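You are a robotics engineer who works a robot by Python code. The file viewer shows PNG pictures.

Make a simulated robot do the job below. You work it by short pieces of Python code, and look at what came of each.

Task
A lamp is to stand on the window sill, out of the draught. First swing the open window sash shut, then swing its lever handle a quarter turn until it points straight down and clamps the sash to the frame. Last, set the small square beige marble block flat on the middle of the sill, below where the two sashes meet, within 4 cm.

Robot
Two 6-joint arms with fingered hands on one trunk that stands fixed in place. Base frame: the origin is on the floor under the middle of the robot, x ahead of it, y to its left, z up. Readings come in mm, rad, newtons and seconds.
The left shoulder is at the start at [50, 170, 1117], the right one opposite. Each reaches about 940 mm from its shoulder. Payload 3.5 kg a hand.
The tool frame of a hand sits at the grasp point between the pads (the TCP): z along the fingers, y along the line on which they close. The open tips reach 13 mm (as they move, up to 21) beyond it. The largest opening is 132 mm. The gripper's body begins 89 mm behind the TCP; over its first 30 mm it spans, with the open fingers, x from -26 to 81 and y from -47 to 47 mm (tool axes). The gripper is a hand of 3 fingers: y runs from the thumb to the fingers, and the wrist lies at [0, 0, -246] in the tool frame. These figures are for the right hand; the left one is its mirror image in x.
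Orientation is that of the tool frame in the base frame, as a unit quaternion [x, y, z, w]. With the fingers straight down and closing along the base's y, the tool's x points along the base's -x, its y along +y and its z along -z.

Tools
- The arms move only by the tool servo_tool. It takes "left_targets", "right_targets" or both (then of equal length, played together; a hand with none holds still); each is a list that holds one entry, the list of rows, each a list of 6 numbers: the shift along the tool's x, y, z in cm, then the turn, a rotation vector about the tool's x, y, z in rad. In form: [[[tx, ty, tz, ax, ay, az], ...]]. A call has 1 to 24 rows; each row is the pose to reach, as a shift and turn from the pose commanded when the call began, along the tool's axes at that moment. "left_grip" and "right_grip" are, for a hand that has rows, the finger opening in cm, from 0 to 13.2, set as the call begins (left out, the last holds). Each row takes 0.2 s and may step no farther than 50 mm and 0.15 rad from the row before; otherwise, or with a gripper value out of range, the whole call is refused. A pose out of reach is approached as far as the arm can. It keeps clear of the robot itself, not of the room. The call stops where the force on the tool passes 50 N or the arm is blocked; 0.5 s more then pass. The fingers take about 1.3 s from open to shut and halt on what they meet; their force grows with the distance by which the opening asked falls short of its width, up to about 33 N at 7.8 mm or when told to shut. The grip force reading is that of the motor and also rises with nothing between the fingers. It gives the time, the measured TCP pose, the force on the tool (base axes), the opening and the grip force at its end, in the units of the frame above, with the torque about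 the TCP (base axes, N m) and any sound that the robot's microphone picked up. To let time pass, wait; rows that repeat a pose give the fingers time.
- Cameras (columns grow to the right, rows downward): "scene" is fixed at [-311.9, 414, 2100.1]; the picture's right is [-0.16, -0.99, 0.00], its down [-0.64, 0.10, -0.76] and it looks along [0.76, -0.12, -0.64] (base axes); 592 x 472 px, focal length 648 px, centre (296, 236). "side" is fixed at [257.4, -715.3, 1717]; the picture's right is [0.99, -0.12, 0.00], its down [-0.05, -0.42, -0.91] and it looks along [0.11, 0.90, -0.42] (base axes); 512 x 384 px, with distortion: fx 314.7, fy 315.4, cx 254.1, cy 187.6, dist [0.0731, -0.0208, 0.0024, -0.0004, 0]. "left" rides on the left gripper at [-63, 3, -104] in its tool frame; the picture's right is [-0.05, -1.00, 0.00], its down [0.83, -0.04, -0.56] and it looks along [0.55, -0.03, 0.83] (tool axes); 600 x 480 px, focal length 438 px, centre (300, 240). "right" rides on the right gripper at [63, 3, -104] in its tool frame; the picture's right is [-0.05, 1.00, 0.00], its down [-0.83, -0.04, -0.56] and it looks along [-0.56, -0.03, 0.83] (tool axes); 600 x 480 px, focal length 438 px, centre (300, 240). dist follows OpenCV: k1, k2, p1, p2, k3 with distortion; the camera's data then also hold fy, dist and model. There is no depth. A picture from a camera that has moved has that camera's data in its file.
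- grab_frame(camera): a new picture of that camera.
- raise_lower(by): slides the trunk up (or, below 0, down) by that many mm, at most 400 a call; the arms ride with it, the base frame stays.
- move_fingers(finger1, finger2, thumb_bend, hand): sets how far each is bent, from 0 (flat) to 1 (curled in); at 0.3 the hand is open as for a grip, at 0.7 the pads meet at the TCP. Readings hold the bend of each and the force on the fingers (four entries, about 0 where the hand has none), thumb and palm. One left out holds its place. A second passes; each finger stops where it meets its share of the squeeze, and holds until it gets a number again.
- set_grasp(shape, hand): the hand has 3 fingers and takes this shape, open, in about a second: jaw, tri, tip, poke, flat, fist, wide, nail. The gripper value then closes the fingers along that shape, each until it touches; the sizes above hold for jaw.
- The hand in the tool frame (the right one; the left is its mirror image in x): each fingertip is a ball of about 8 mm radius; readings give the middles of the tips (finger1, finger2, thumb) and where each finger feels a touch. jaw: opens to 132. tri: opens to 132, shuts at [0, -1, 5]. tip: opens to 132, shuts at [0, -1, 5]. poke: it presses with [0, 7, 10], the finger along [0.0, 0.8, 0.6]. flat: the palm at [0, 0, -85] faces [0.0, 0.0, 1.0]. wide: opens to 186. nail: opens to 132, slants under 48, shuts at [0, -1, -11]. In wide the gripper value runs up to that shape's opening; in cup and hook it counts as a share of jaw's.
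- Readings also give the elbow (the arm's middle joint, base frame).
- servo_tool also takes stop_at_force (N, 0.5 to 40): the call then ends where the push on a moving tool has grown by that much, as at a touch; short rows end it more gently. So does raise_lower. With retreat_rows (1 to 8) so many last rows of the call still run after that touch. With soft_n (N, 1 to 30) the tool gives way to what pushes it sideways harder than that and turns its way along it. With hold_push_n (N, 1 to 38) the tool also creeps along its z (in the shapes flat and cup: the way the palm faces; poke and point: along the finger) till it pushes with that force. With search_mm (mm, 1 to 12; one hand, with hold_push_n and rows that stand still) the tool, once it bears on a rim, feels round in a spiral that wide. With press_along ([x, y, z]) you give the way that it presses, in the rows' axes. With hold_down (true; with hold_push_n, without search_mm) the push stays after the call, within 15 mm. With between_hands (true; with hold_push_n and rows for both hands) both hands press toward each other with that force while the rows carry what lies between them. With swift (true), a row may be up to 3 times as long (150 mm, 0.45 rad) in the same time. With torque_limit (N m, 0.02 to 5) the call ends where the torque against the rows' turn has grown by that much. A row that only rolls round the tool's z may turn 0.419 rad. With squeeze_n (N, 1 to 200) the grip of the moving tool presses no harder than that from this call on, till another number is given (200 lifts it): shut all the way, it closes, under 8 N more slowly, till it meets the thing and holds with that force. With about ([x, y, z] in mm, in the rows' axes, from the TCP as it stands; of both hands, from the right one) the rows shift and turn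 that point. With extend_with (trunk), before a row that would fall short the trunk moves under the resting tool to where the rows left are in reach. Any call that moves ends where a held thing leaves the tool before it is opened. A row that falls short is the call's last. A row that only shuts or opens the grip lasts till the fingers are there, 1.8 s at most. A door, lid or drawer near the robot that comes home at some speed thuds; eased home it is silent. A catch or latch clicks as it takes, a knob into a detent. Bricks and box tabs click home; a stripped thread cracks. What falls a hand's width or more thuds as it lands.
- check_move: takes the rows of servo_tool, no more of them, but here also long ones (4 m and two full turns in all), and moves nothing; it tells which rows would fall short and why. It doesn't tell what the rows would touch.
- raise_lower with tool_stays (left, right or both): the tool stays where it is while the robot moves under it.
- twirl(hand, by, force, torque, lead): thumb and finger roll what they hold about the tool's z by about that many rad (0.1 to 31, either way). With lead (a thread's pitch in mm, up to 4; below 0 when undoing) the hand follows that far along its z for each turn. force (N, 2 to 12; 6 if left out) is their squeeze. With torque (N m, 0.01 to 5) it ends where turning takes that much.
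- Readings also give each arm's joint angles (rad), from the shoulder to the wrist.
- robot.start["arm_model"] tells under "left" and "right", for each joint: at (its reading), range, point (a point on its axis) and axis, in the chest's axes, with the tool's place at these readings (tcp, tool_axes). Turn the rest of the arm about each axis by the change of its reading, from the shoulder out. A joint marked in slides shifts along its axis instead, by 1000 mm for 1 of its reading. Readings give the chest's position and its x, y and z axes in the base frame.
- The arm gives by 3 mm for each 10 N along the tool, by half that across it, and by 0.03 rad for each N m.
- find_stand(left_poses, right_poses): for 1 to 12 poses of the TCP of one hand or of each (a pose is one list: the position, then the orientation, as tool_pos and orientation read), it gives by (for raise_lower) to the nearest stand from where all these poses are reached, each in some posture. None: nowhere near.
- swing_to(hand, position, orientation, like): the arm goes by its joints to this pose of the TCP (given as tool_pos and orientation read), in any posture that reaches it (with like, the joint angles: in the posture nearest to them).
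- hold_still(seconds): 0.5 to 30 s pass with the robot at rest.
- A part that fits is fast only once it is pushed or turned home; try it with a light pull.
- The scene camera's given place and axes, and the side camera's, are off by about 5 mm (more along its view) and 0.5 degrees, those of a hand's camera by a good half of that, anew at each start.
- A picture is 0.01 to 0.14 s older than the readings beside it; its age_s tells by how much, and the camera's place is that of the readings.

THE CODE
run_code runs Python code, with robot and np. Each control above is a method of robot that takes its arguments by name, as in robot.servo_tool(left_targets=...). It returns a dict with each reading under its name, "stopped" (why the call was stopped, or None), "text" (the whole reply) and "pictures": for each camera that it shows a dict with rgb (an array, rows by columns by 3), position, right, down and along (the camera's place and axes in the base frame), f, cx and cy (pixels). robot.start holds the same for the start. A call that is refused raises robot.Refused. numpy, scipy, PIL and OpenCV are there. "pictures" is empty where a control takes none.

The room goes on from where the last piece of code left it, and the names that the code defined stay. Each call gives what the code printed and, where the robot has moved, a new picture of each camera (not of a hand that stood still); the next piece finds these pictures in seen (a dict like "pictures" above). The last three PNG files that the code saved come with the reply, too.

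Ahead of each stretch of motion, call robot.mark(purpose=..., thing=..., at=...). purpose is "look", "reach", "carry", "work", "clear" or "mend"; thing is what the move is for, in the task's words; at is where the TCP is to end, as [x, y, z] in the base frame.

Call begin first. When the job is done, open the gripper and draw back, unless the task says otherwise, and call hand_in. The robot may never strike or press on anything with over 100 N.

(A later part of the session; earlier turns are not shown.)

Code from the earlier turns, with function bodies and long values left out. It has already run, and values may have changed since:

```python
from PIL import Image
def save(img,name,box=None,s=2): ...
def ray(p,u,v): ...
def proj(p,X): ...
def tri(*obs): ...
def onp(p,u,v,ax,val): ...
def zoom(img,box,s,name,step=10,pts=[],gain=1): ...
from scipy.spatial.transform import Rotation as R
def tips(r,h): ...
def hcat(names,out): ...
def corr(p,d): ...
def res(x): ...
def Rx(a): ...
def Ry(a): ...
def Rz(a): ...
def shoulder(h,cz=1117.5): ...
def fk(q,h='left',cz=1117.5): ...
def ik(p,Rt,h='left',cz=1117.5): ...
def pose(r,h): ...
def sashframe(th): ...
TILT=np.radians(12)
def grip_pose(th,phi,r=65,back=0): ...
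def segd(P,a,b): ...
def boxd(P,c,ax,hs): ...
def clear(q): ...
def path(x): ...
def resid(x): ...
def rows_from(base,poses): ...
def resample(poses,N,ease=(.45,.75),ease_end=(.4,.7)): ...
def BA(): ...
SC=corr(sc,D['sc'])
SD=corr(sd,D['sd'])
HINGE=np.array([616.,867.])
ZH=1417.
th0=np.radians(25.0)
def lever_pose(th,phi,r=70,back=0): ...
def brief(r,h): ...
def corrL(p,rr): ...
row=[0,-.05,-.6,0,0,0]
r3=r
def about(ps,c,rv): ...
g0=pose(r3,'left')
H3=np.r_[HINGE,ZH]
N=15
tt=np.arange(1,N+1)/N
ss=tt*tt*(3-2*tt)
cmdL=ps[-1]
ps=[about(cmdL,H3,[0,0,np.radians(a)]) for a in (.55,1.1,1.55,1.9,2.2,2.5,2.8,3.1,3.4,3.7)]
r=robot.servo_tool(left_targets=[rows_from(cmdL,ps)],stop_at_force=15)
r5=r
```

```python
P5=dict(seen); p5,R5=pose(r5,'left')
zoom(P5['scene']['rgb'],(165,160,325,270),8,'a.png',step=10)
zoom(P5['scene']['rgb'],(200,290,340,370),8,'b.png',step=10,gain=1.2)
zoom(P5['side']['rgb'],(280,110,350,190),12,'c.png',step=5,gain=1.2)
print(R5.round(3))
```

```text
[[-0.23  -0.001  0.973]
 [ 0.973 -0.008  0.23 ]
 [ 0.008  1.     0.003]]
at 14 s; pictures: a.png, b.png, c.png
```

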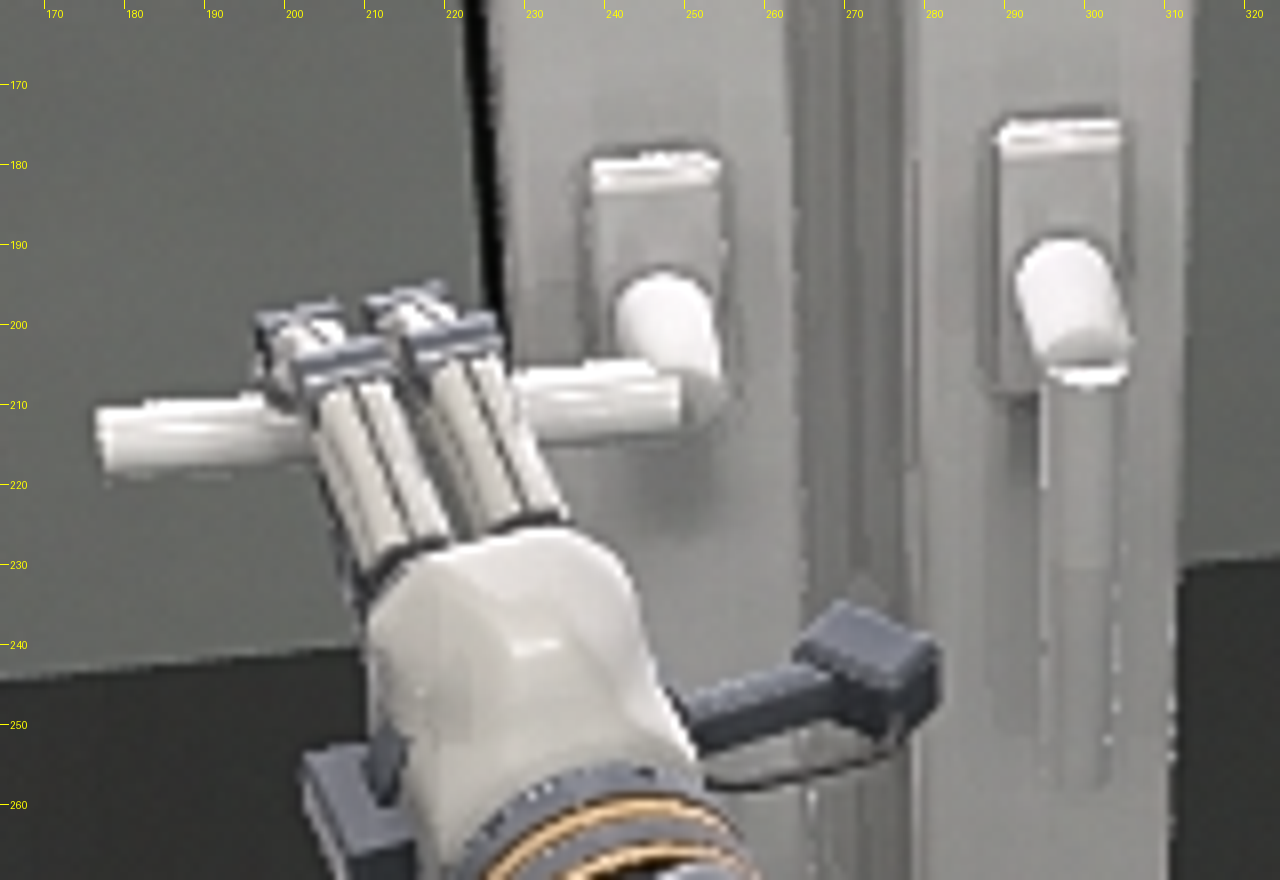

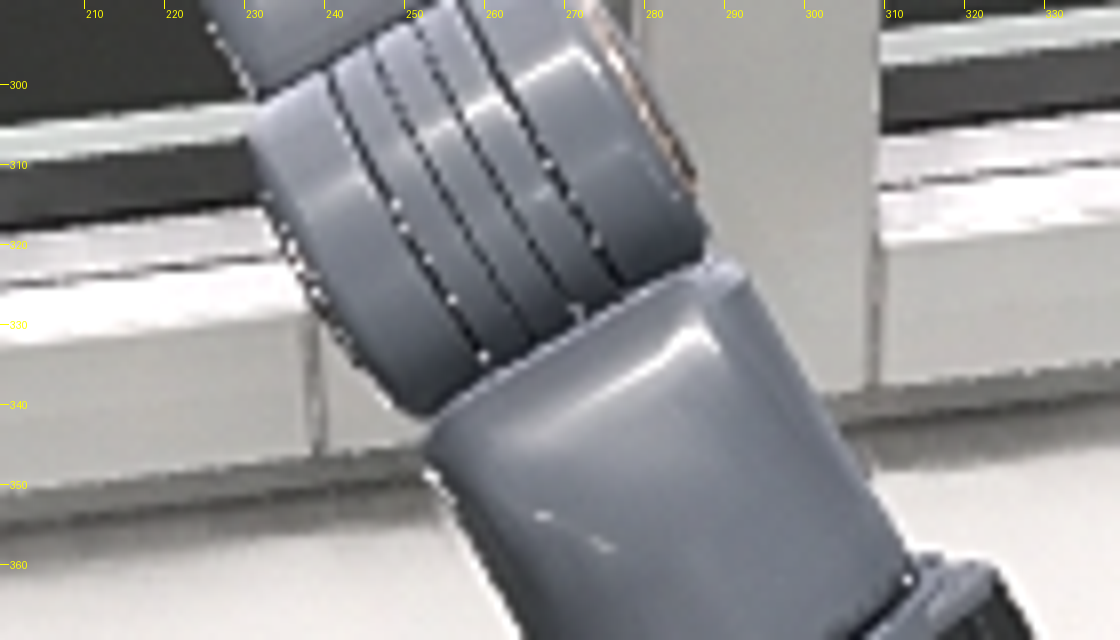

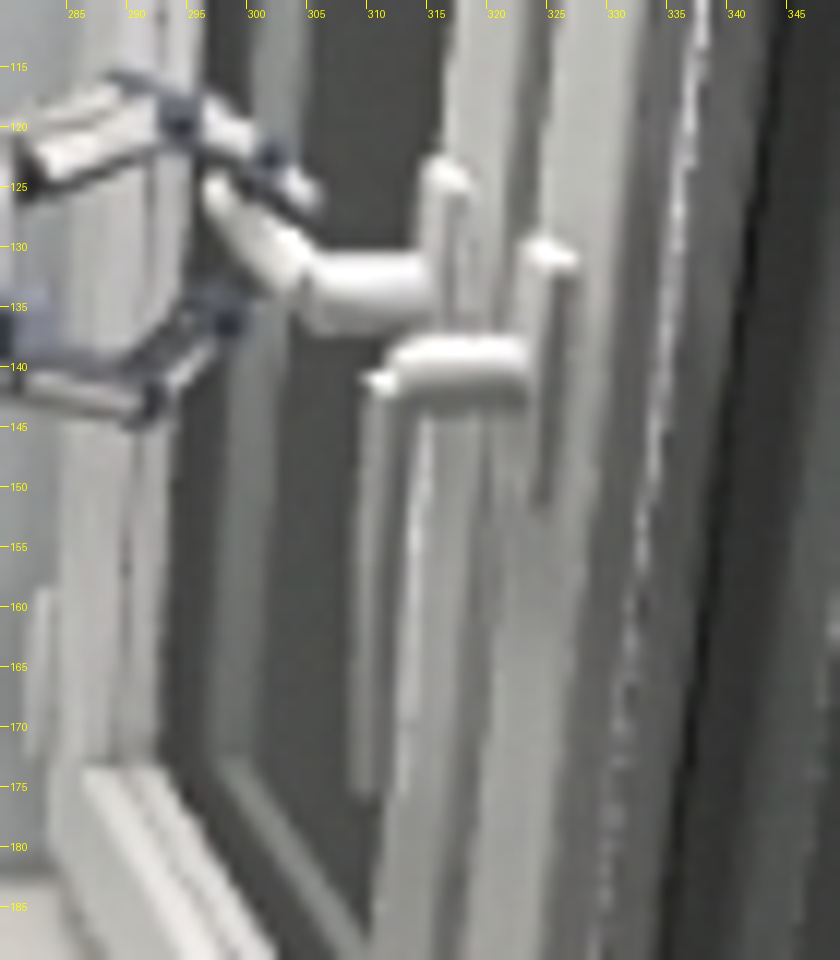

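```python
print('plate tops',tri((SC,246.8,181.3),(SD,317.3,124.7)),tri((SC,297.4,176.8),(SD,325.8,131.2)))
print('neck roots',tri((SC,247.7,200),(SD,315,134.5)),tri((SC,297.6,195.5),(SD,323.3,141.5)))
print('lever',[onp(SC,u+.5,v+.5,2,1417) for u,v in((177,214.5),(249.3,209.3),(249.5,207))])
print('bottoms',[onp(SC,u+.5,v+.5,2,1018) for u,v in((239.3,346.5),(200,350.7),(308.3,338.3),(340,335))])
print('TCP proj',proj(SC,p5)-.5,proj(SD,p5)-.5)
```

```text
plate tops (array([ 606.6,  343.1, 1451.9]), [1.2, 1.2]) (array([ 607.3,  255.1, 1451.8]), [0.9, 0.9])
neck roots (array([ 601.3,  343.7, 1416.7]), [0.5, 0.5]) (array([ 602. ,  255.5, 1416.9]), [0.2, 0.2])
lever [array([ 577.7,  465.4, 1417. ]), array([ 573.3,  343. , 1417. ]), array([ 579.7,  342. , 1417. ])]
bottoms [array([ 615.8,  376.5, 1018. ]), array([ 617.2,  460.3, 1018. ]), array([ 615.5,  226.1, 1018. ]), array([ 614.1,  155.9, 1018. ])]
TCP proj [208.78226224 213.42190957] [301.68708906 129.20494954]
at 14 s; pictures: none, as the robot has not moved
```

```python
PIV=np.array([573,343.3,1417.])
b5=(p5+np.array([1.5,-.3,0]),R5)   # commanded pose, about
N=14; tt=np.arange(1,N+1)/N; ss=.45*tt+.55*tt*tt*(3-2*tt)
st=(b5[0]+np.array([1.2,0,0]),R5)
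ps=[about(st,PIV,[-np.radians(90.5)*s,0,0]) for s in ss]
rows=rows_from(b5,ps)
print(robot.check_move(left_targets=[rows])['text'])
robot.mark(purpose='work',thing='lever handle',at=[float(v) for v in ps[-1][0].round()])
r=robot.servo_tool(left_targets=[rows],stop_at_force=32)
brief(r,'left'); r6=r; cmdL=ps[-1]; print(cmdL[0])
```

```text
every row is in reach
left fingertips at the last pose, as now bent (base frame): [[581.0, 354.0, 1360.0], [576.0, 355.0, 1337.0], [577.0, 328.0, 1349.0]]
t 16.3 stopped stopped in row 5 (left hand): the held thing left the tool; the commanded pose is now the measured one {'tool_pos': [575.4, 405.0, 1399.1], 'orientation': [0.355, 0.646, 0.445, 0.508], 'wrist_force': [1.7, 0.9, 5.6], 'moment': [0.02, 0.3, -0.06], 'width': 4.0, 'grasp_force': 33.3, 'shape': 'jaw', 'bend': [0.74, 0.73, 0.78], 'finger forces': [0.0, 5.4, 0.0, 0.0, 0.0, 0.1], 'fingertips': [[-11.6, 0.9, 1.1], [12.2, 2.5, 2.0], [0.0, 5.9, -6.4]], 'touch': [None, [13.7, 29.8, -47.8], None], 'joint angles': [0.569, 2.304, 0.0, 0.035, 0.463, -0.881, 0.012]} [0.3, -0.3, 1116.3]
   left joints allow a turn about the tool's z of: [2.967, -2.967]
   stopped in row 5 (left hand): the held thing left the tool; the commanded pose is now the measured one
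[ 575.5         342.40137109 1348.40523004]
at 16 s; pictures: scene, left, side
```

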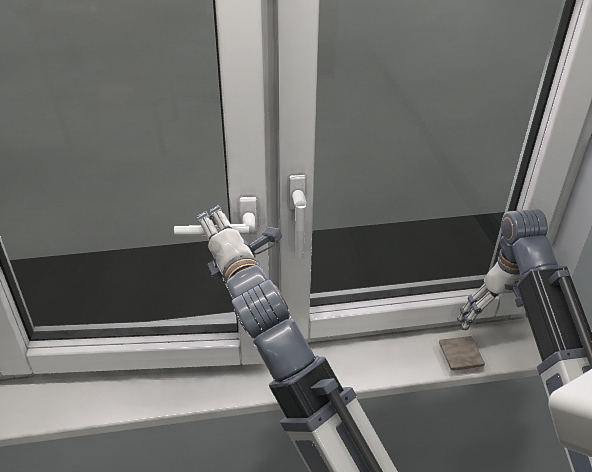

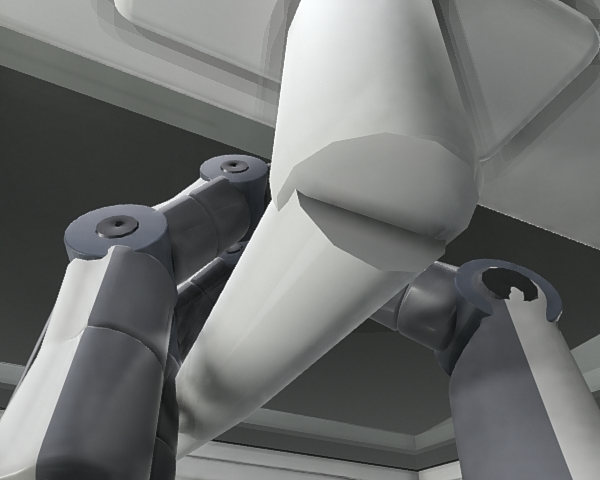

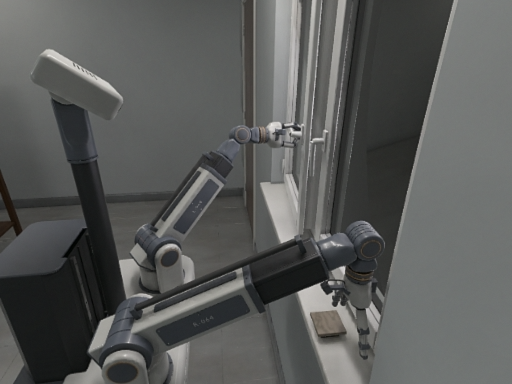

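```python
P6=dict(seen); p6,R6=pose(r6,'left')
print(r6['text'])
zoom(P6['scene']['rgb'],(165,170,325,280),8,'a.png',step=10)
zoom(P6['side']['rgb'],(255,105,340,175),13,'b.png',step=5,gain=1.2)
```

```text
time: 16.3
left_tool_pos: [575.4, 405.0, 1399.1]
left_orientation: [0.355, 0.646, 0.445, 0.508]
left_wrist_force: [1.7, 0.9, 5.6]
left_moment: [0.02, 0.3, -0.06]
left_width: 4.0
left_grasp_force: 33.3
left_shape: jaw
left_bend: [0.74, 0.73, 0.78]
left_finger forces: [0.0, 5.4, 0.0, 0.0, 0.0, 0.1]
left_fingertips: [[-11.6, 0.9, 1.1], [12.2, 2.5, 2.0], [0.0, 5.9, -6.4]]
left_touch: [-, [13.7, 29.8, -47.8], -]
left_joint angles: [0.569, 2.304, 0.0, 0.035, 0.463, -0.881, 0.012]
left_elbow: [273.5, 311.8, 1353.7]
right_tool_pos: [562.1, -169.9, 1078.1]
right_orientation: [-0.001, 1.0, 0.0, -0.001]
right_wrist_force: [0.3, -0.5, -0.2]
right_moment: [-0.02, 0.01, -0.02]
right_width: 131.6
right_grasp_force: 0.1
right_shape: jaw
right_bend: [0.3, 0.3, 0.3]
right_finger forces: [0.1, 0.0, 0.0, 0.0, 0.0, 0.0]
right_fingertips: [[12.2, 73.4, 4.9], [-12.3, 74.3, 5.1], [-0.4, -75.1, 4.4]]
right_joint angles: [0.0, 1.958, 0.0, 0.133, 0.0, -1.96, -1.571]
right_elbow: [468.7, -169.0, 1290.9]
left joints allow a turn about the tool's z of: [2.967, -2.967]
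trunk travel left (down, up): [-602.0, 108.0]
chest position: [0.3, -0.3, 1116.3]
chest axes: [[1.0, -0.0001, -0.0007], [0.0001, 1.0, -0.0001], [0.0007, 0.0001, 1.0]]
stopped in row 5 (left hand): the held thing left the tool; the commanded pose is now the measured one
at 16 s; pictures: a.png, b.png
```

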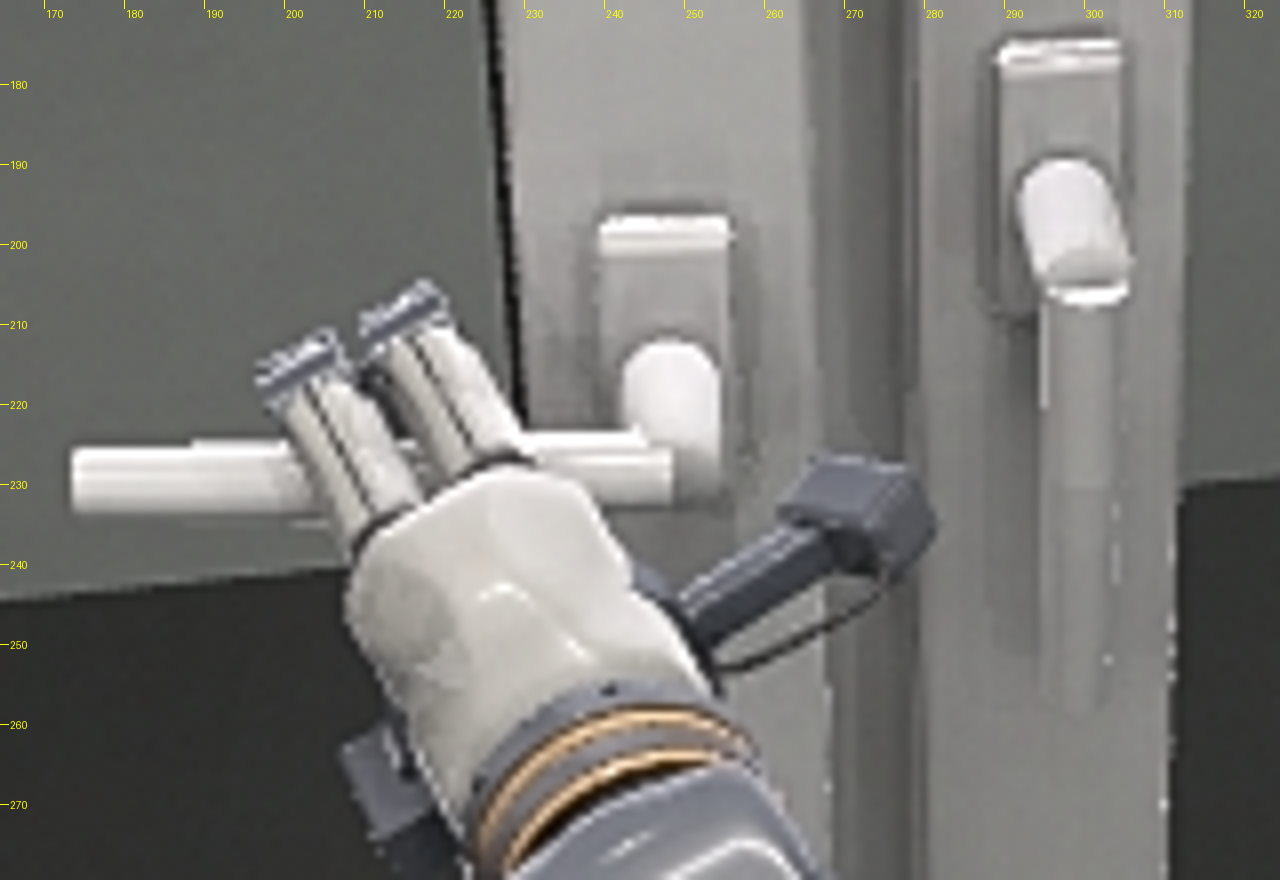

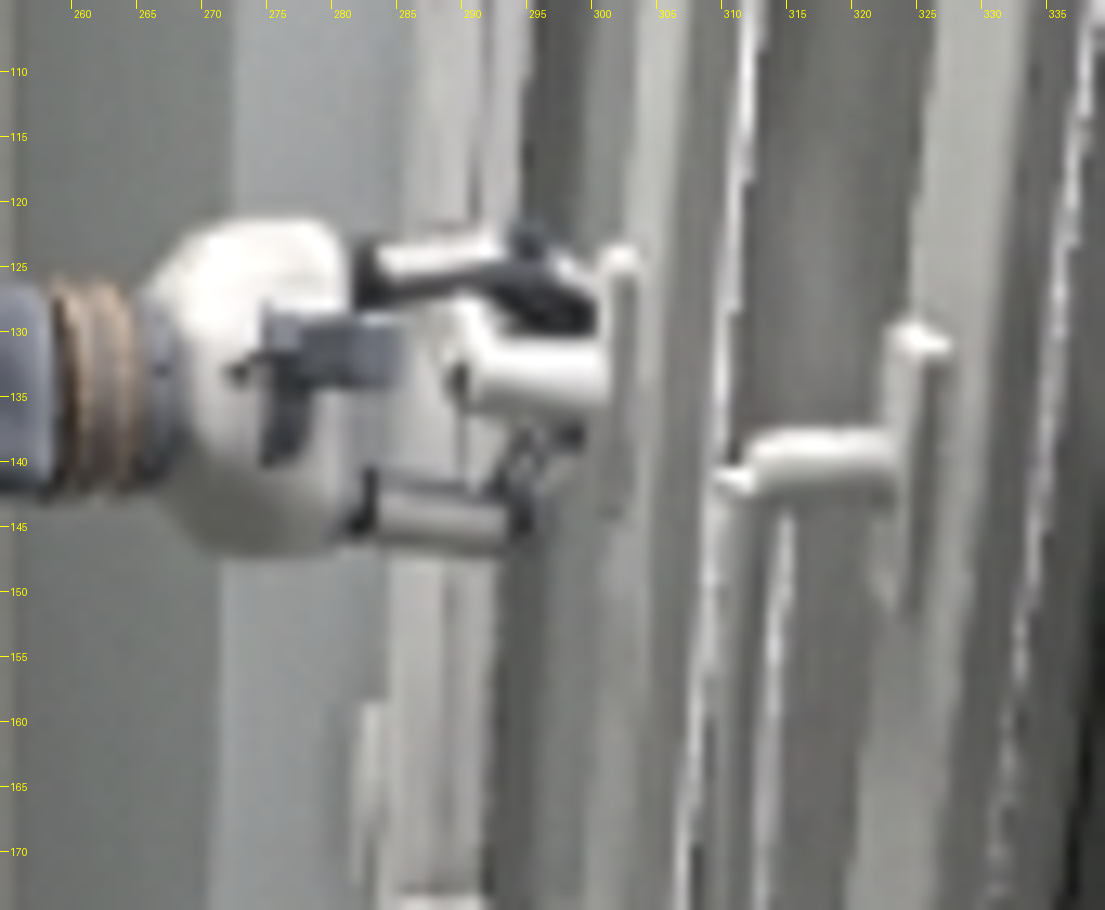

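```python
L6=corrL(P6['left'],r6)
print('plate top',tri((SC,248,199),(SD,302.7,124.9)), onp(SC,248,199,2,1451.9))
print('neck root',tri((SC,248.7,218),(SD,301,134.3)))
for th in (4,4.5,5,5.5):
    n,u=sashframe(np.radians(th))
    piv=np.r_[HINGE,ZH]-524*u-41*n
    print(th,piv.round(1),(proj(SC,piv)-.5).round(1),[(a,(proj(SC,piv+122*(np.cos(np.radians(a))*u-np.array([0,0,np.sin(np.radians(a))])))-.5).round(1)) for a in (0,2,4)])
def colc(img,u,v0,v1):
    c=img[v0:v1,u].astype(float).mean(1); bg=np.median(np.r_[c[:2],c[-2:]]); w=np.clip((c-bg)/40,0,1); return round(float((w*np.arange(v0,v1)).sum()/w.sum()),2)
print([colc(P6['scene']['rgb'],u,220,239) for u in (176,180,190,195)],[colc(P5['scene']['rgb'],u,204,224) for u in (180,185,190)])
n,u=sashframe(0); piv=np.r_[HINGE,ZH]-524*u-41*n; print(proj(SC,piv)-.5,proj(SC,piv+122*u)-.5)
print('touch',p6+R6@np.array([13.7,29.8,-47.8]))
print([ (p6+R6@np.array(t)).round() for t in r6['left_fingertips']])
zoom(P6['left']['rgb'],(0,0,600,480),2,'c.png',step=50,gain=1.2)
```

```text
plate top (array([ 555.6,  346.3, 1452. ]), [1.1, 1.1]) [ 557.4  346.3 1451.9]
neck root (array([ 551.2,  347.3, 1417.4]), [0.4, 0.4])
4 [ 538.5  347.1 1417. ] [249.1 222. ] [(0, array([175.3, 225.9])), (2, array([175.7, 227.9])), (4, array([176.1, 229.9]))]
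4.5 [ 534.   347.8 1417. ] [249.  223.8] [(0, array([175. , 227.3])), (2, array([175.3, 229.3])), (4, array([175.7, 231.2]))]
5 [ 529.5  348.6 1417. ] [248.8 225.5] [(0, array([174.6, 228.6])), (2, array([175. , 230.6])), (4, array([175.4, 232.6]))]
5.5 [ 525.   349.3 1417. ] [248.6 227.2] [(0, array([174.2, 230. ])), (2, array([174.6, 232. ])), (4, array([175., 234.]))]
[229.58, 229.54, 229.09, 229.06] [214.45, 213.72, 213.65]
[249.26370472 208.69830844] [177.30396172 215.43686708]
touch [ 525.92326706  417.71293837 1426.50445394]
[array([ 579.,  395., 1404.]), array([ 575.,  417., 1397.]), array([ 569.,  406., 1405.])]
at 16 s; pictures: c.png
```

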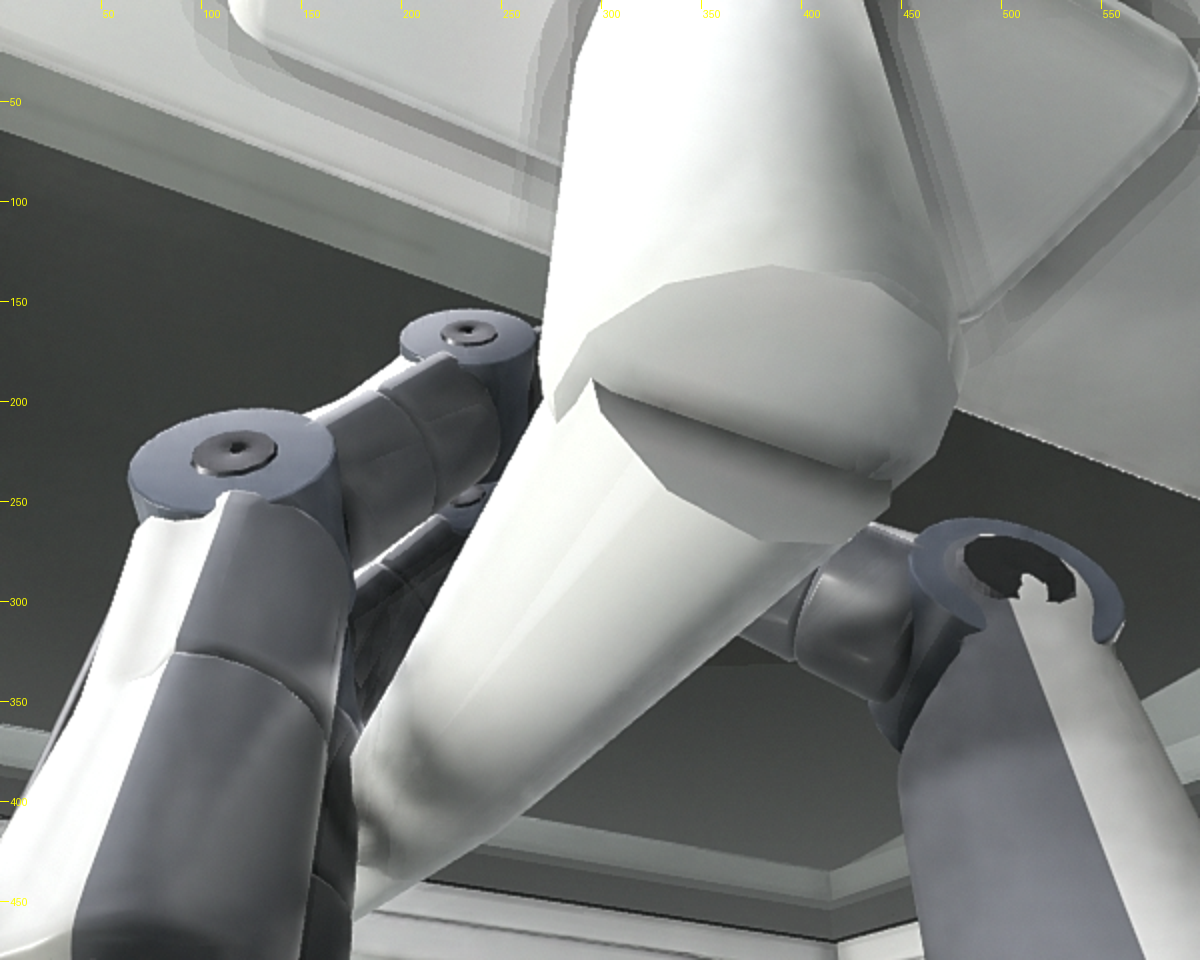

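```python
def lever_pose(th,phi,r=70,back=0):
    n,u=sashframe(th); piv=np.r_[HINGE,ZH]-523.7*u-42.5*n
    l=np.cos(phi)*u+np.sin(phi)*np.array([0,0,-1.])
    return piv+r*l-back*n, np.c_[l,np.cross(n,l),n]
def vpose(th,phi,r=95,ahead=13,tilt=TILT):
    p,Rt=lever_pose(th,phi,r); Rt=Rt@Ry(tilt); return p-ahead*Rt[:,2],Rt
th1=np.radians(5.5)
for a,b in((5.5,0),(0,0),(0,45),(0,90)):
    q=vpose(np.radians(a),np.radians(b)); print(a,b,q[0].round(1),ik(*q).round(2))
from scipy.spatial.transform import Slerp
tgt=vpose(th1,0)
mid=vpose(th1,0,r=72,ahead=-32)
ps=resample([(p6,R6),mid,tgt],7,ease=(.7,),ease_end=(.5,.9))
for a,b in ps:
    lp,lR=lever_pose(th1,0,0); o=b.T@(lp-a); d=b.T@lR[:,0]
    print(a.round(),[(o+d*(x-o[0])/d[0]).round(1)[1:] for x in(-12,12)])
rows=rows_from((p6,R6),ps)
full=ps+[vpose(0,np.radians(b)) for b in (0,30,60,75,90,95)]
print(robot.check_move(left_targets=[rows_from((p6,R6),full)])['text'])
```

```text
5.5 0 [ 519.7  442.9 1417. ] [  0.83   2.3  447.82   0.92  -0.98  -0.63]
0 0 [ 560.8  435.6 1417. ] [  0.67   2.29 456.71   0.65  -0.83  -0.48]
0 45 [ 560.8  408.6 1351.7] [  0.65   2.25 432.44   0.62  -0.94   0.3 ]
0 90 [ 560.8  343.3 1324.7] [  0.57   2.25 411.93   0.67  -1.04   1.06]
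step share 0.56
[ 573.  408. 1402.] [array([  8.5, -49.8]), array([ 16.3, -42. ])]
[ 570.  413. 1406.] [array([  6.4, -45.7]), array([ 12. , -38.7])]
[ 567.  417. 1410.] [array([  4.2, -41.6]), array([  7.8, -35.3])]
[ 564.  422. 1414.] [array([  1.9, -37.6]), array([  3.4, -32. ])]
[ 556.  428. 1417.] [array([  0. , -28.1]), array([  0., -23.])]
[ 533.  437. 1417.] [array([ 0. , -3.3]), array([0. , 1.8])]
[ 520.  443. 1417.] [array([ 0. , 10.4]), array([ 0. , 15.6])]
left hand would fall short: row 11, 12, 13 (row 11: joint 3 at its end (1 is at the shoulder); short by 20.0 mm and 0.192 rad; the last pose is in reach with the trunk moved by -50.0 mm; with extend_with the robot looks for a place from which the rows are in reach)
left fingertips at the last pose, as now bent (base frame): [[564.0, 338.0, 1335.0], [560.0, 338.0, 1311.0], [555.0, 342.0, 1324.0]]
at 16 s; pictures: scene, side
```

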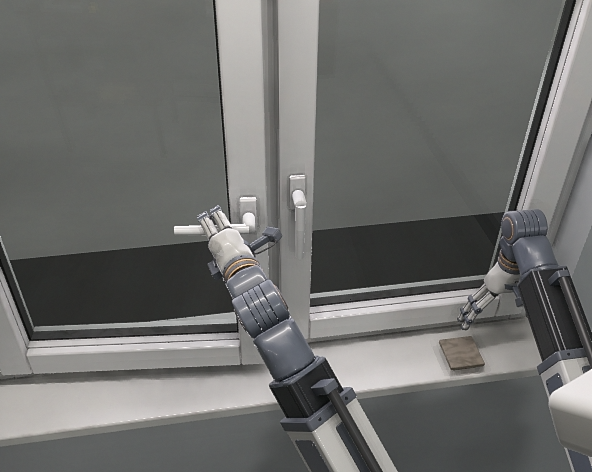

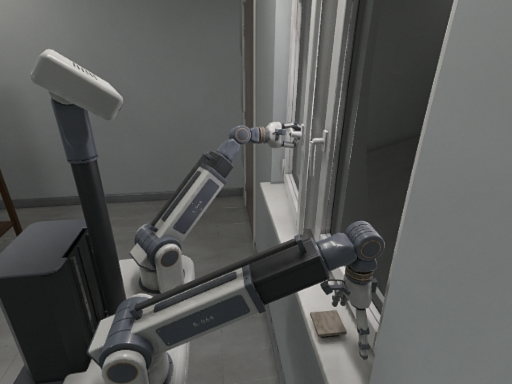

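```python
RV=93
tgt=vpose(th1,0,r=RV)
ps=resample([(p6,R6),mid,tgt],7,ease=(.7,),ease_end=(.5,.9))
def turnpose(b,ahead=13): return vpose(0,np.radians(b),r=RV,ahead=ahead,tilt=np.radians(12+6*min(b/80,1)))
full=ps+[turnpose(b) for b in (0,30,45,60,75,90,95)]
print([ik(*q)[2].round() for q in full]); print(robot.check_move(left_targets=[rows_from((p6,R6),full)])['text'])
robot.mark(purpose='mend',thing='lever handle',at=[float(v) for v in tgt[0].round()])
r=robot.servo_tool(left_targets=[rows_from((p6,R6),ps)],left_grip=3.4)
brief(r,'left'); r7=r; cmdL=tgt; print(tgt[0])
```

```text
step share 0.56
[np.float64(455.0), np.float64(455.0), np.float64(457.0), np.float64(459.0), np.float64(459.0), np.float64(451.0), np.float64(447.0), np.float64(456.0), np.float64(441.0), np.float64(437.0), np.float64(435.0), np.float64(435.0), np.float64(435.0), np.float64(434.0)]
every row is in reach
left fingertips at the last pose, as now bent (base frame): [[565.0, 338.0, 1337.0], [559.0, 338.0, 1314.0], [555.0, 342.0, 1328.0]]
t 18.1 stopped None {'tool_pos': [519.2, 441.1, 1414.0], 'orientation': [0.465, 0.528, 0.529, 0.474], 'wrist_force': [-0.5, -0.5, 0.8], 'moment': [0.0, 0.01, 0.03], 'width': 34.4, 'grasp_force': 0.0, 'shape': 'jaw', 'bend': [0.6, 0.6, 0.59], 'finger forces': [0.0, 0.1, 0.0, 0.0, 0.0, 0.0], 'fingertips': [[-12.3, 24.2, 5.2], [12.2, 25.4, 5.7], [0.0, -25.6, 3.5]], 'joint angles': [0.824, 2.304, 0.0, 0.023, 0.911, -0.96, -0.62]} [0.1, 0.0, 1116.6]
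   left joints allow a turn about the tool's z of: [2.269, -3.491]
[ 519.49846184  440.88466007 1417.        ]
at 18 s; pictures: scene, left, side
```

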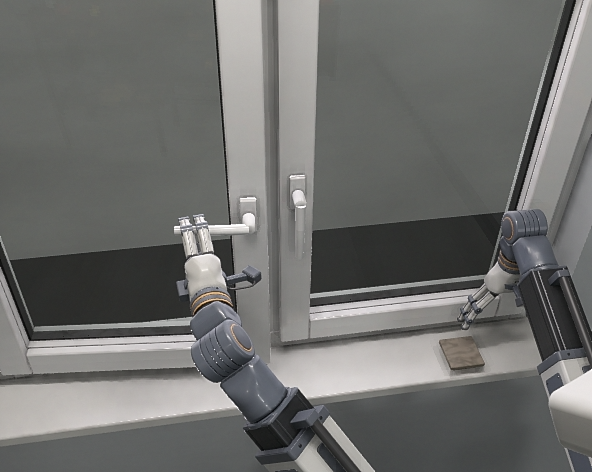

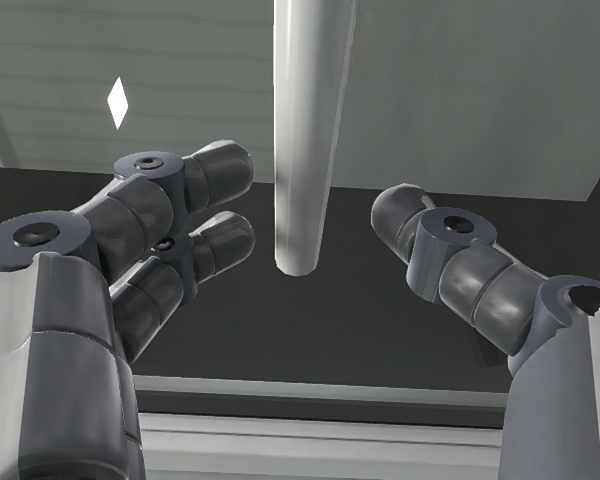

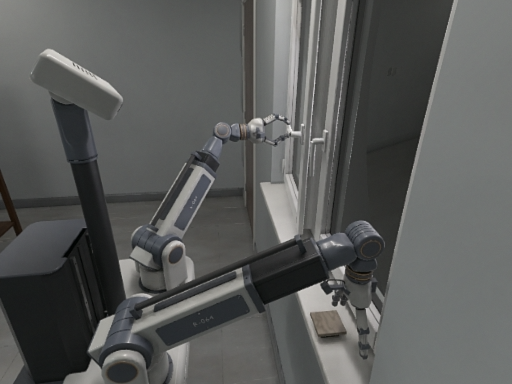

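```python
b7=pose(r7,'left')
angs=[5.5,5.5,5.2,4.7,4.1,3.5,2.9,2.3,1.7,1.1,.6,.2,-.1,-.35,-.6,-.85,-1.1,-1.35,-1.6]
ps=[vpose(np.radians(a),0,r=RV) for a in angs]
robot.mark(purpose='work',thing='open window sash',at=[float(v) for v in vpose(0,0,r=RV)[0].round()])
r=robot.servo_tool(left_targets=[rows_from(b7,ps)],left_grip=1.1,stop_at_force=20)
brief(r,'left'); r8=r
```

```text
t 22.4 stopped None {'tool_pos': [566.4, 432.9, 1418.6], 'orientation': [0.438, 0.555, 0.555, 0.439], 'wrist_force': [-12.2, 3.5, 1.3], 'moment': [0.01, 0.04, 0.05], 'width': 14.0, 'grasp_force': 13.0, 'shape': 'jaw', 'bend': [0.66, 0.67, 0.66], 'finger forces': [6.4, 8.2, 0.0, 0.1, 13.7, 0.0], 'fingertips': [[-11.3, 14.1, 5.0], [12.2, 13.1, 5.0], [-0.4, -14.4, 3.2]], 'touch': [[-11.2, 7.7, 4.3], [10.5, 8.0, 6.9], [0.2, -8.1, 4.9]], 'joint angles': [0.635, 2.286, 0.0, 0.038, 0.574, -0.803, -0.422]} [-1.2, 0.8, 1115.8]
   left joints allow a turn about the tool's z of: [2.443, -3.316]
at 22 s; pictures: scene, left, side
```

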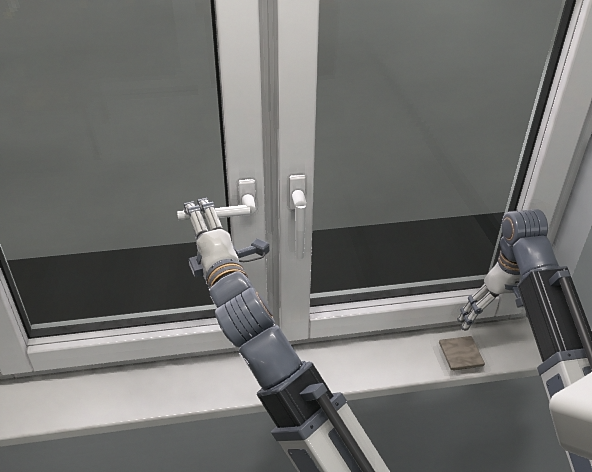

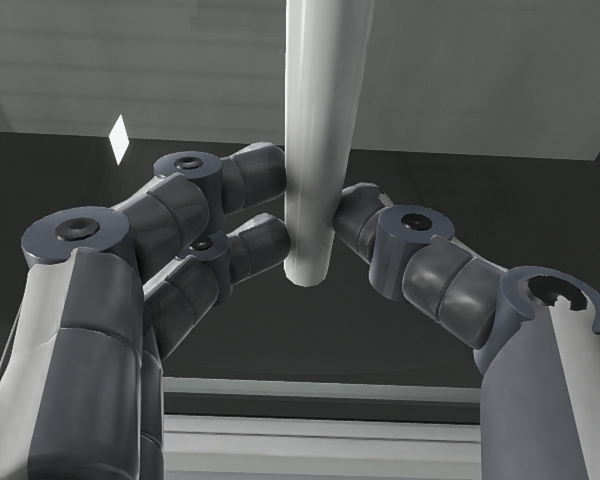

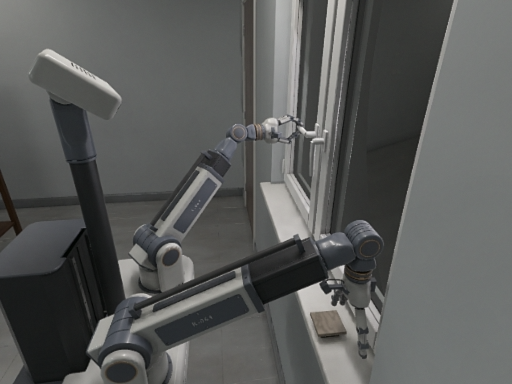

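```python
P8=dict(seen)
c8=vpose(np.radians(-1.6),0,r=RV); c8=(c8[0]+np.array([0,0,1.]),c8[1]); print(c8[0])
def turnpose(b,x=568.3,r=91.5):
    tilt=np.radians(13+5*min(b/80,1)); ph=np.radians(b)
    l=np.array([0,np.cos(ph),-np.sin(ph)]); n=np.array([1.,0,0]); Rt=np.c_[l,np.cross(n,l),n]@Ry(tilt)
    return np.array([x,343.3,1417.])+r*l,Rt
ps=[turnpose(b) for b in (.5,2,4,6,8,10,12)]
robot.mark(purpose='work',thing='lever handle',at=[float(v) for v in turnpose(90)[0].round()])
r=robot.servo_tool(left_targets=[rows_from(c8,ps)],stop_at_force=28)
brief(r,'left'); r9=r; cmdL=ps[-1]; print(cmdL[0])
```

```text
[ 572.9069269   432.22440634 1418.        ]
t 24.4 stopped None {'tool_pos': [562.8, 429.0, 1409.5], 'orientation': [0.386, 0.603, 0.503, 0.484], 'wrist_force': [-5.8, -2.4, 25.7], 'moment': [0.28, -0.25, 0.07], 'width': 14.1, 'grasp_force': 15.7, 'shape': 'jaw', 'bend': [0.61, 0.59, 0.72], 'finger forces': [11.5, 17.1, 0.1, 0.0, 2.3, 0.0], 'fingertips': [[-11.7, 22.0, 6.4], [12.5, 25.0, 6.5], [-0.4, -2.1, -1.7]], 'touch': [[-10.9, 17.6, 6.6], [12.6, 19.7, 8.8], [-1.7, 2.6, 2.8]], 'joint angles': [0.639, 2.285, 0.0, 0.033, 0.562, -0.829, -0.218]} [-1.5, -2.1, 1116.1]
   left joints allow a turn about the tool's z of: [2.793, -3.142]
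[ 568.3         432.80050547 1397.97608029]
at 24 s; pictures: scene, left, side
```

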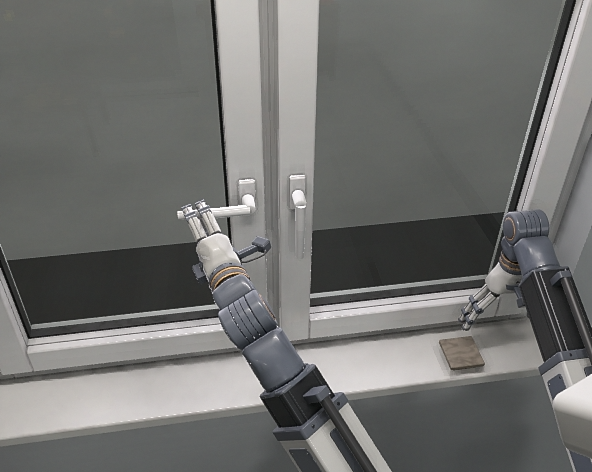

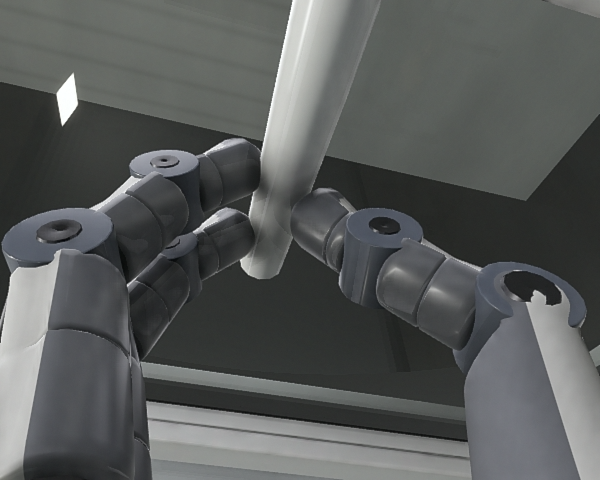

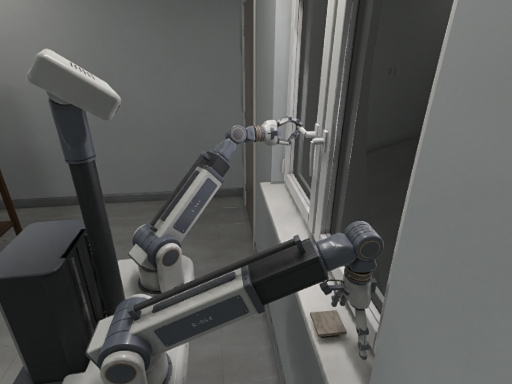

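```python
P9=dict(seen)
from scipy.ndimage import map_coordinates
def gray(p): return p['rgb'].astype(float).mean(2)
def edge_x(img,z,ys,x0,sign,half=7):
    out=[]
    for y in ys:
        xs=np.arange(x0-half,x0+half,.25); acc=0
        for dy in np.arange(-14,15,1.):
            uv=np.array([proj(SC,(x,y+dy,z))-.5 for x in xs]); acc=acc+map_coordinates(img,[uv[:,1],uv[:,0]],order=1)
        g=np.gradient(acc)*sign; g=np.clip(g-.4*g.max(),0,None); out.append(round(float((g*xs).sum()/g.sum()),1))
    return out
def rect(p,z,name):
    ys=np.arange(860,-260,-1.); xs=np.arange(790,590,-.5)
    Y,Xx=np.meshgrid(ys,xs); d=np.stack([Xx,Y,np.full_like(Y,z)],-1)-SC['position']
    u=SC['cx']+SC['f']*(d@SC['right'])/(d@SC['along'])-.5; v=SC['cy']+SC['f']*(d@SC['down'])/(d@SC['along'])-.5
    return map_coordinates(gray(p),[v,u],order=1)
im=np.vstack([rect(P['scene'],1018,'') for P in (P5,P8,P9)])
Image.fromarray(np.clip(im*1.2,0,255).astype(np.uint8)).save('a.png')
for nm,P in(('5',P5),('8',P8),('9',P9)):
    zoom(P['scene']['rgb'],(170,165,320,235),4,'t'+nm+'.png',step=10)
hcat(['t8.png','t9.png'],'b.png')
```

```text
at 24 s; pictures: t8.png, t9.png, b.png
```

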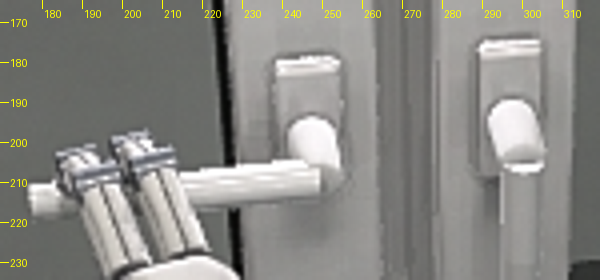

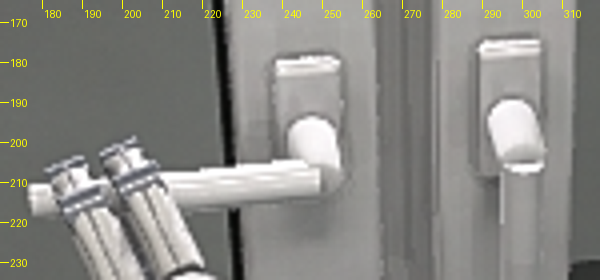

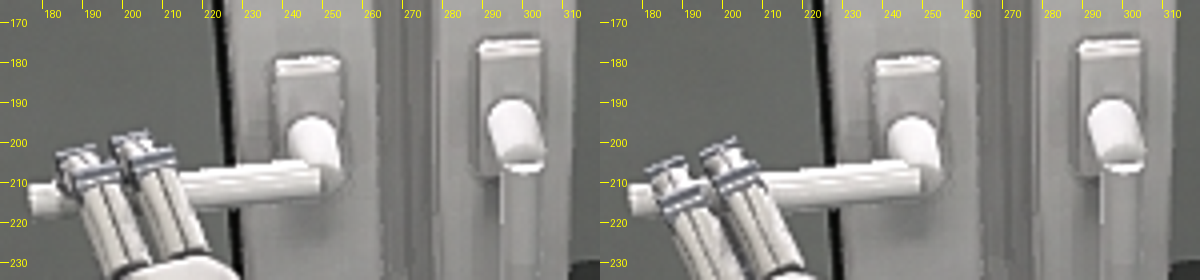

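```python
Image.open('a.png').save('a2.png')
ysL=[780,720,660,600,540,480,440]; ysR=[60,0,-60,-100]
for nm,P in(('5',P5),('8',P8),('9',P9)):
    g=gray(P['scene'])
    print(nm,'bottom edge',edge_x(g,1018,ysL+ysR,616,1))
for nm,P in(('5',P5),('8',P8),('9',P9)):
    rr=rect(P['scene'],1018,''); 
prof=rr[:,860-600-10:860-600+10].mean(1); print([(790-.5*i,round(prof[i])) for i in range(0,400,8)])
```

```text
5 bottom edge [616.5, 616.5, 616.3, 616.1, 616.2, 616.2, 616.0, 615.6, 615.5, 615.6, 615.7]
8 bottom edge [616.5, 616.5, 616.3, 616.2, 616.2, 616.2, 616.0, 615.6, 615.6, 615.6, 615.7]
9 bottom edge [616.5, 616.5, 616.3, 616.2, 616.2, 616.3, 616.0, 615.6, 615.5, 615.6, 615.7]
[(790.0, 47), (786.0, 47), (782.0, 47), (778.0, 47), (774.0, 47), (770.0, 47), (766.0, 47), (762.0, 47), (758.0, 45), (754.0, 51), (750.0, 157), (746.0, 164), (742.0, 162), (738.0, 140), (734.0, 67), (730.0, 68), (726.0, 67), (722.0, 65), (718.0, 66), (714.0, 46), (710.0, 90), (706.0, 193), (702.0, 197), (698.0, 199), (694.0, 203), (690.0, 130), (686.0, 212), (682.0, 211), (678.0, 211), (674.0, 212), (670.0, 192), (666.0, 151), (662.0, 146), (658.0, 149), (654.0, 150), (650.0, 151), (646.0, 152), (642.0, 151), (638.0, 148), (634.0, 149), (630.0, 150), (626.0, 150), (622.0, 151), (618.0, 149), (614.0, 98), (610.0, 94), (606.0, 75), (602.0, 65), (598.0, 86), (594.0, 93)]
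at 24 s; pictures: a2.png
```

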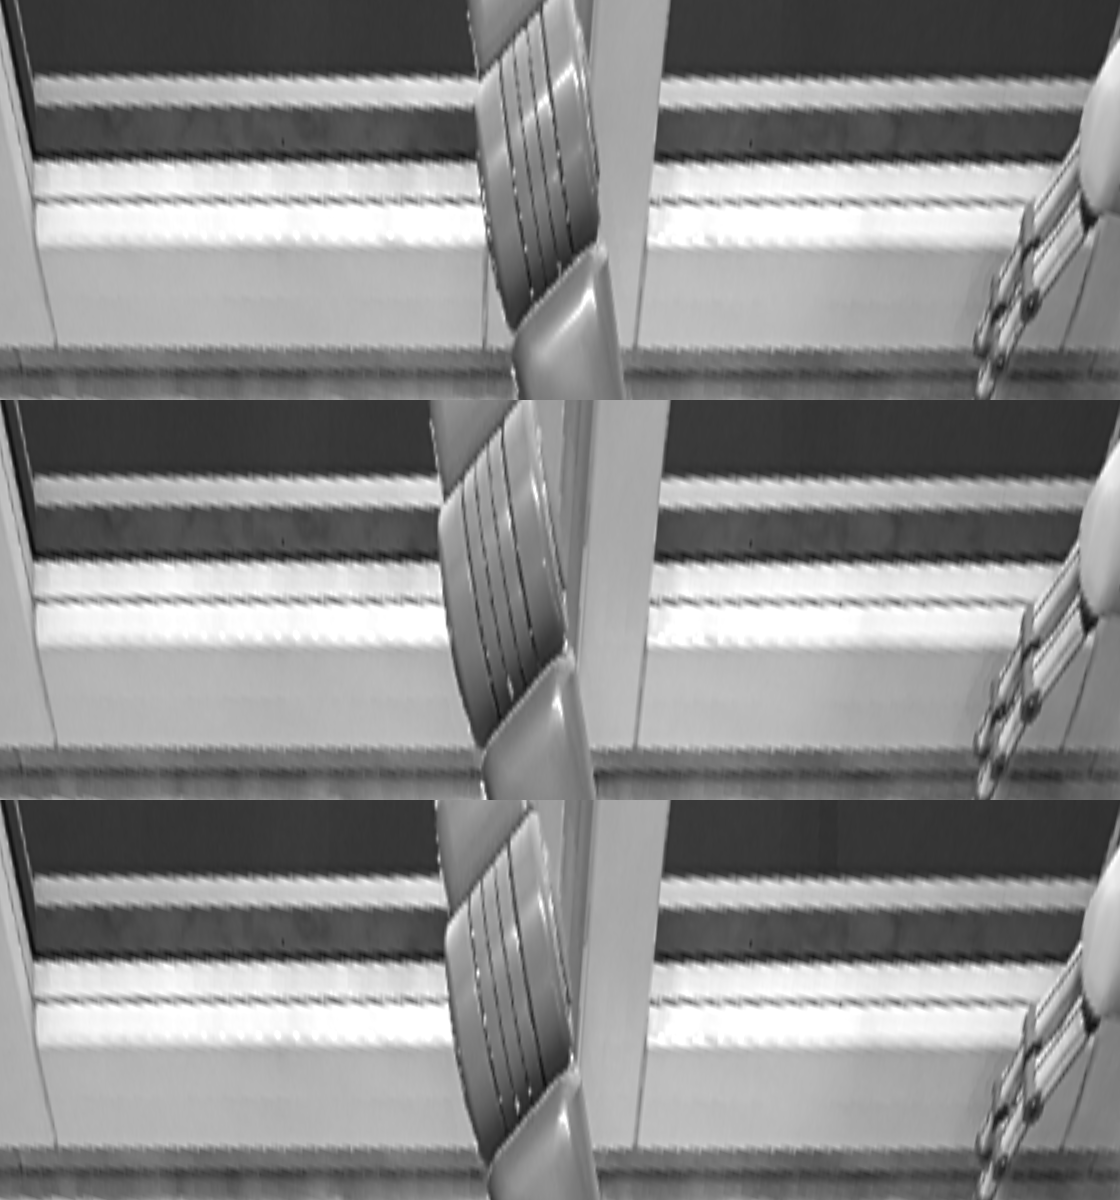

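```python
def colc2(img,us,v0,v1):
    out=[]
    for u in us:
        c=img[v0:v1,u].astype(float).mean(1); bg=np.median(np.r_[c[:2],c[-2:]]); w=np.clip((c-bg)/60,0,1); out.append(float((w*np.arange(v0,v1)).sum()/w.sum()))
    return np.round(out,2)
for nm,P in(('5',P5),('8',P8),('9',P9)):
    print(nm,colc2(P['scene']['rgb'],(178,179,180),205,224),colc2(P['scene']['rgb'],(217,219,221,223),200,222))
for rr_ in (r8,r9):
    p_,R_=pose(rr_,'left'); print([(p_+R_@np.array(t)).round(1) for t in rr_['left_touch']],[(p_+R_@np.array(t)).round(1) for t in rr_['left_fingertips']])
print(r9['text'])
zoom(P8['scene']['rgb'],(170,170,265,230),7,'t8.png',step=10);zoom(P9['scene']['rgb'],(170,170,265,230),7,'t9.png',step=10);hcat(['t8.png','t9.png'],'b.png')
zoom(P8['side']['rgb'],(280,110,335,155),12,'t8.png',step=10);zoom(P9['side']['rgb'],(280,110,335,155),12,'t9.png',step=10);hcat(['t8.png','t9.png'],'c.png')
import os; os.remove('t8.png'); os.remove('t9.png')
```

```text
5 [214.61 214.34 214.35] [202.86 203.77 208.75 209.81]
8 [214.47 214.25 214.17] [214.46 213.1  211.31 211.27]
9 [214.32 214.28 214.22] [211.79 211.81 211.37 211.29]
[array([ 573.2,  423. , 1426.3]), array([ 570.7,  444.7, 1426.6]), array([ 571.1,  434.2, 1410.5])] [array([ 573.9,  423.1, 1432.7]), array([ 568.4,  445.9, 1431.7]), array([ 569.6,  433.2, 1404.2])]
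[array([ 571.4,  423.6, 1428.7]), array([ 568. ,  446.9, 1426.1]), array([ 565.9,  428.5, 1412.3])] [array([ 571.3,  423.7, 1433.2]), array([ 565.7,  447.3, 1431.4]), array([ 561.3,  427.8, 1407.6])]
time: 24.4
left_tool_pos: [562.8, 429.0, 1409.5]
left_orientation: [0.386, 0.603, 0.503, 0.484]
left_wrist_force: [-5.8, -2.4, 25.7]
left_moment: [0.28, -0.25, 0.07]
left_width: 14.1
left_grasp_force: 15.7
left_shape: jaw
left_bend: [0.61, 0.59, 0.72]
left_finger forces: [11.5, 17.1, 0.1, 0.0, 2.3, 0.0]
left_fingertips: [[-11.7, 22.0, 6.4], [12.5, 25.0, 6.5], [-0.4, -2.1, -1.7]]
left_touch: [[-10.9, 17.6, 6.6], [12.6, 19.7, 8.8], [-1.7, 2.6, 2.8]]
left_joint angles: [0.639, 2.285, 0.0, 0.033, 0.562, -0.829, -0.218]
left_elbow: [265.6, 330.4, 1351.3]
right_tool_pos: [559.6, -170.6, 1079.7]
right_orientation: [-0.001, 1.0, 0.001, 0.0]
right_wrist_force: [-0.4, 0.7, -0.2]
right_moment: [0.02, -0.05, 0.0]
right_width: 131.6
right_grasp_force: 0.1
right_shape: jaw
right_bend: [0.3, 0.3, 0.3]
right_finger forces: [0.0, 0.0, 0.2, 0.0, 0.0, 0.1]
right_fingertips: [[12.2, 73.4, 4.9], [-12.3, 74.3, 5.1], [-0.4, -75.1, 4.4]]
right_joint angles: [0.0, 1.958, 0.0, 0.133, 0.0, -1.958, -1.571]
right_elbow: [468.7, -169.0, 1290.9]
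left joints allow a turn about the tool's z of: [2.793, -3.142]
trunk travel left (down, up): [-602.0, 108.0]
chest position: [-1.5, -2.1, 1116.1]
chest axes: [[1.0, 0.0, 0.0015], [0.0, 1.0, 0.0012], [-0.0015, -0.0012, 1.0]]
at 24 s; pictures: b.png, c.png
```

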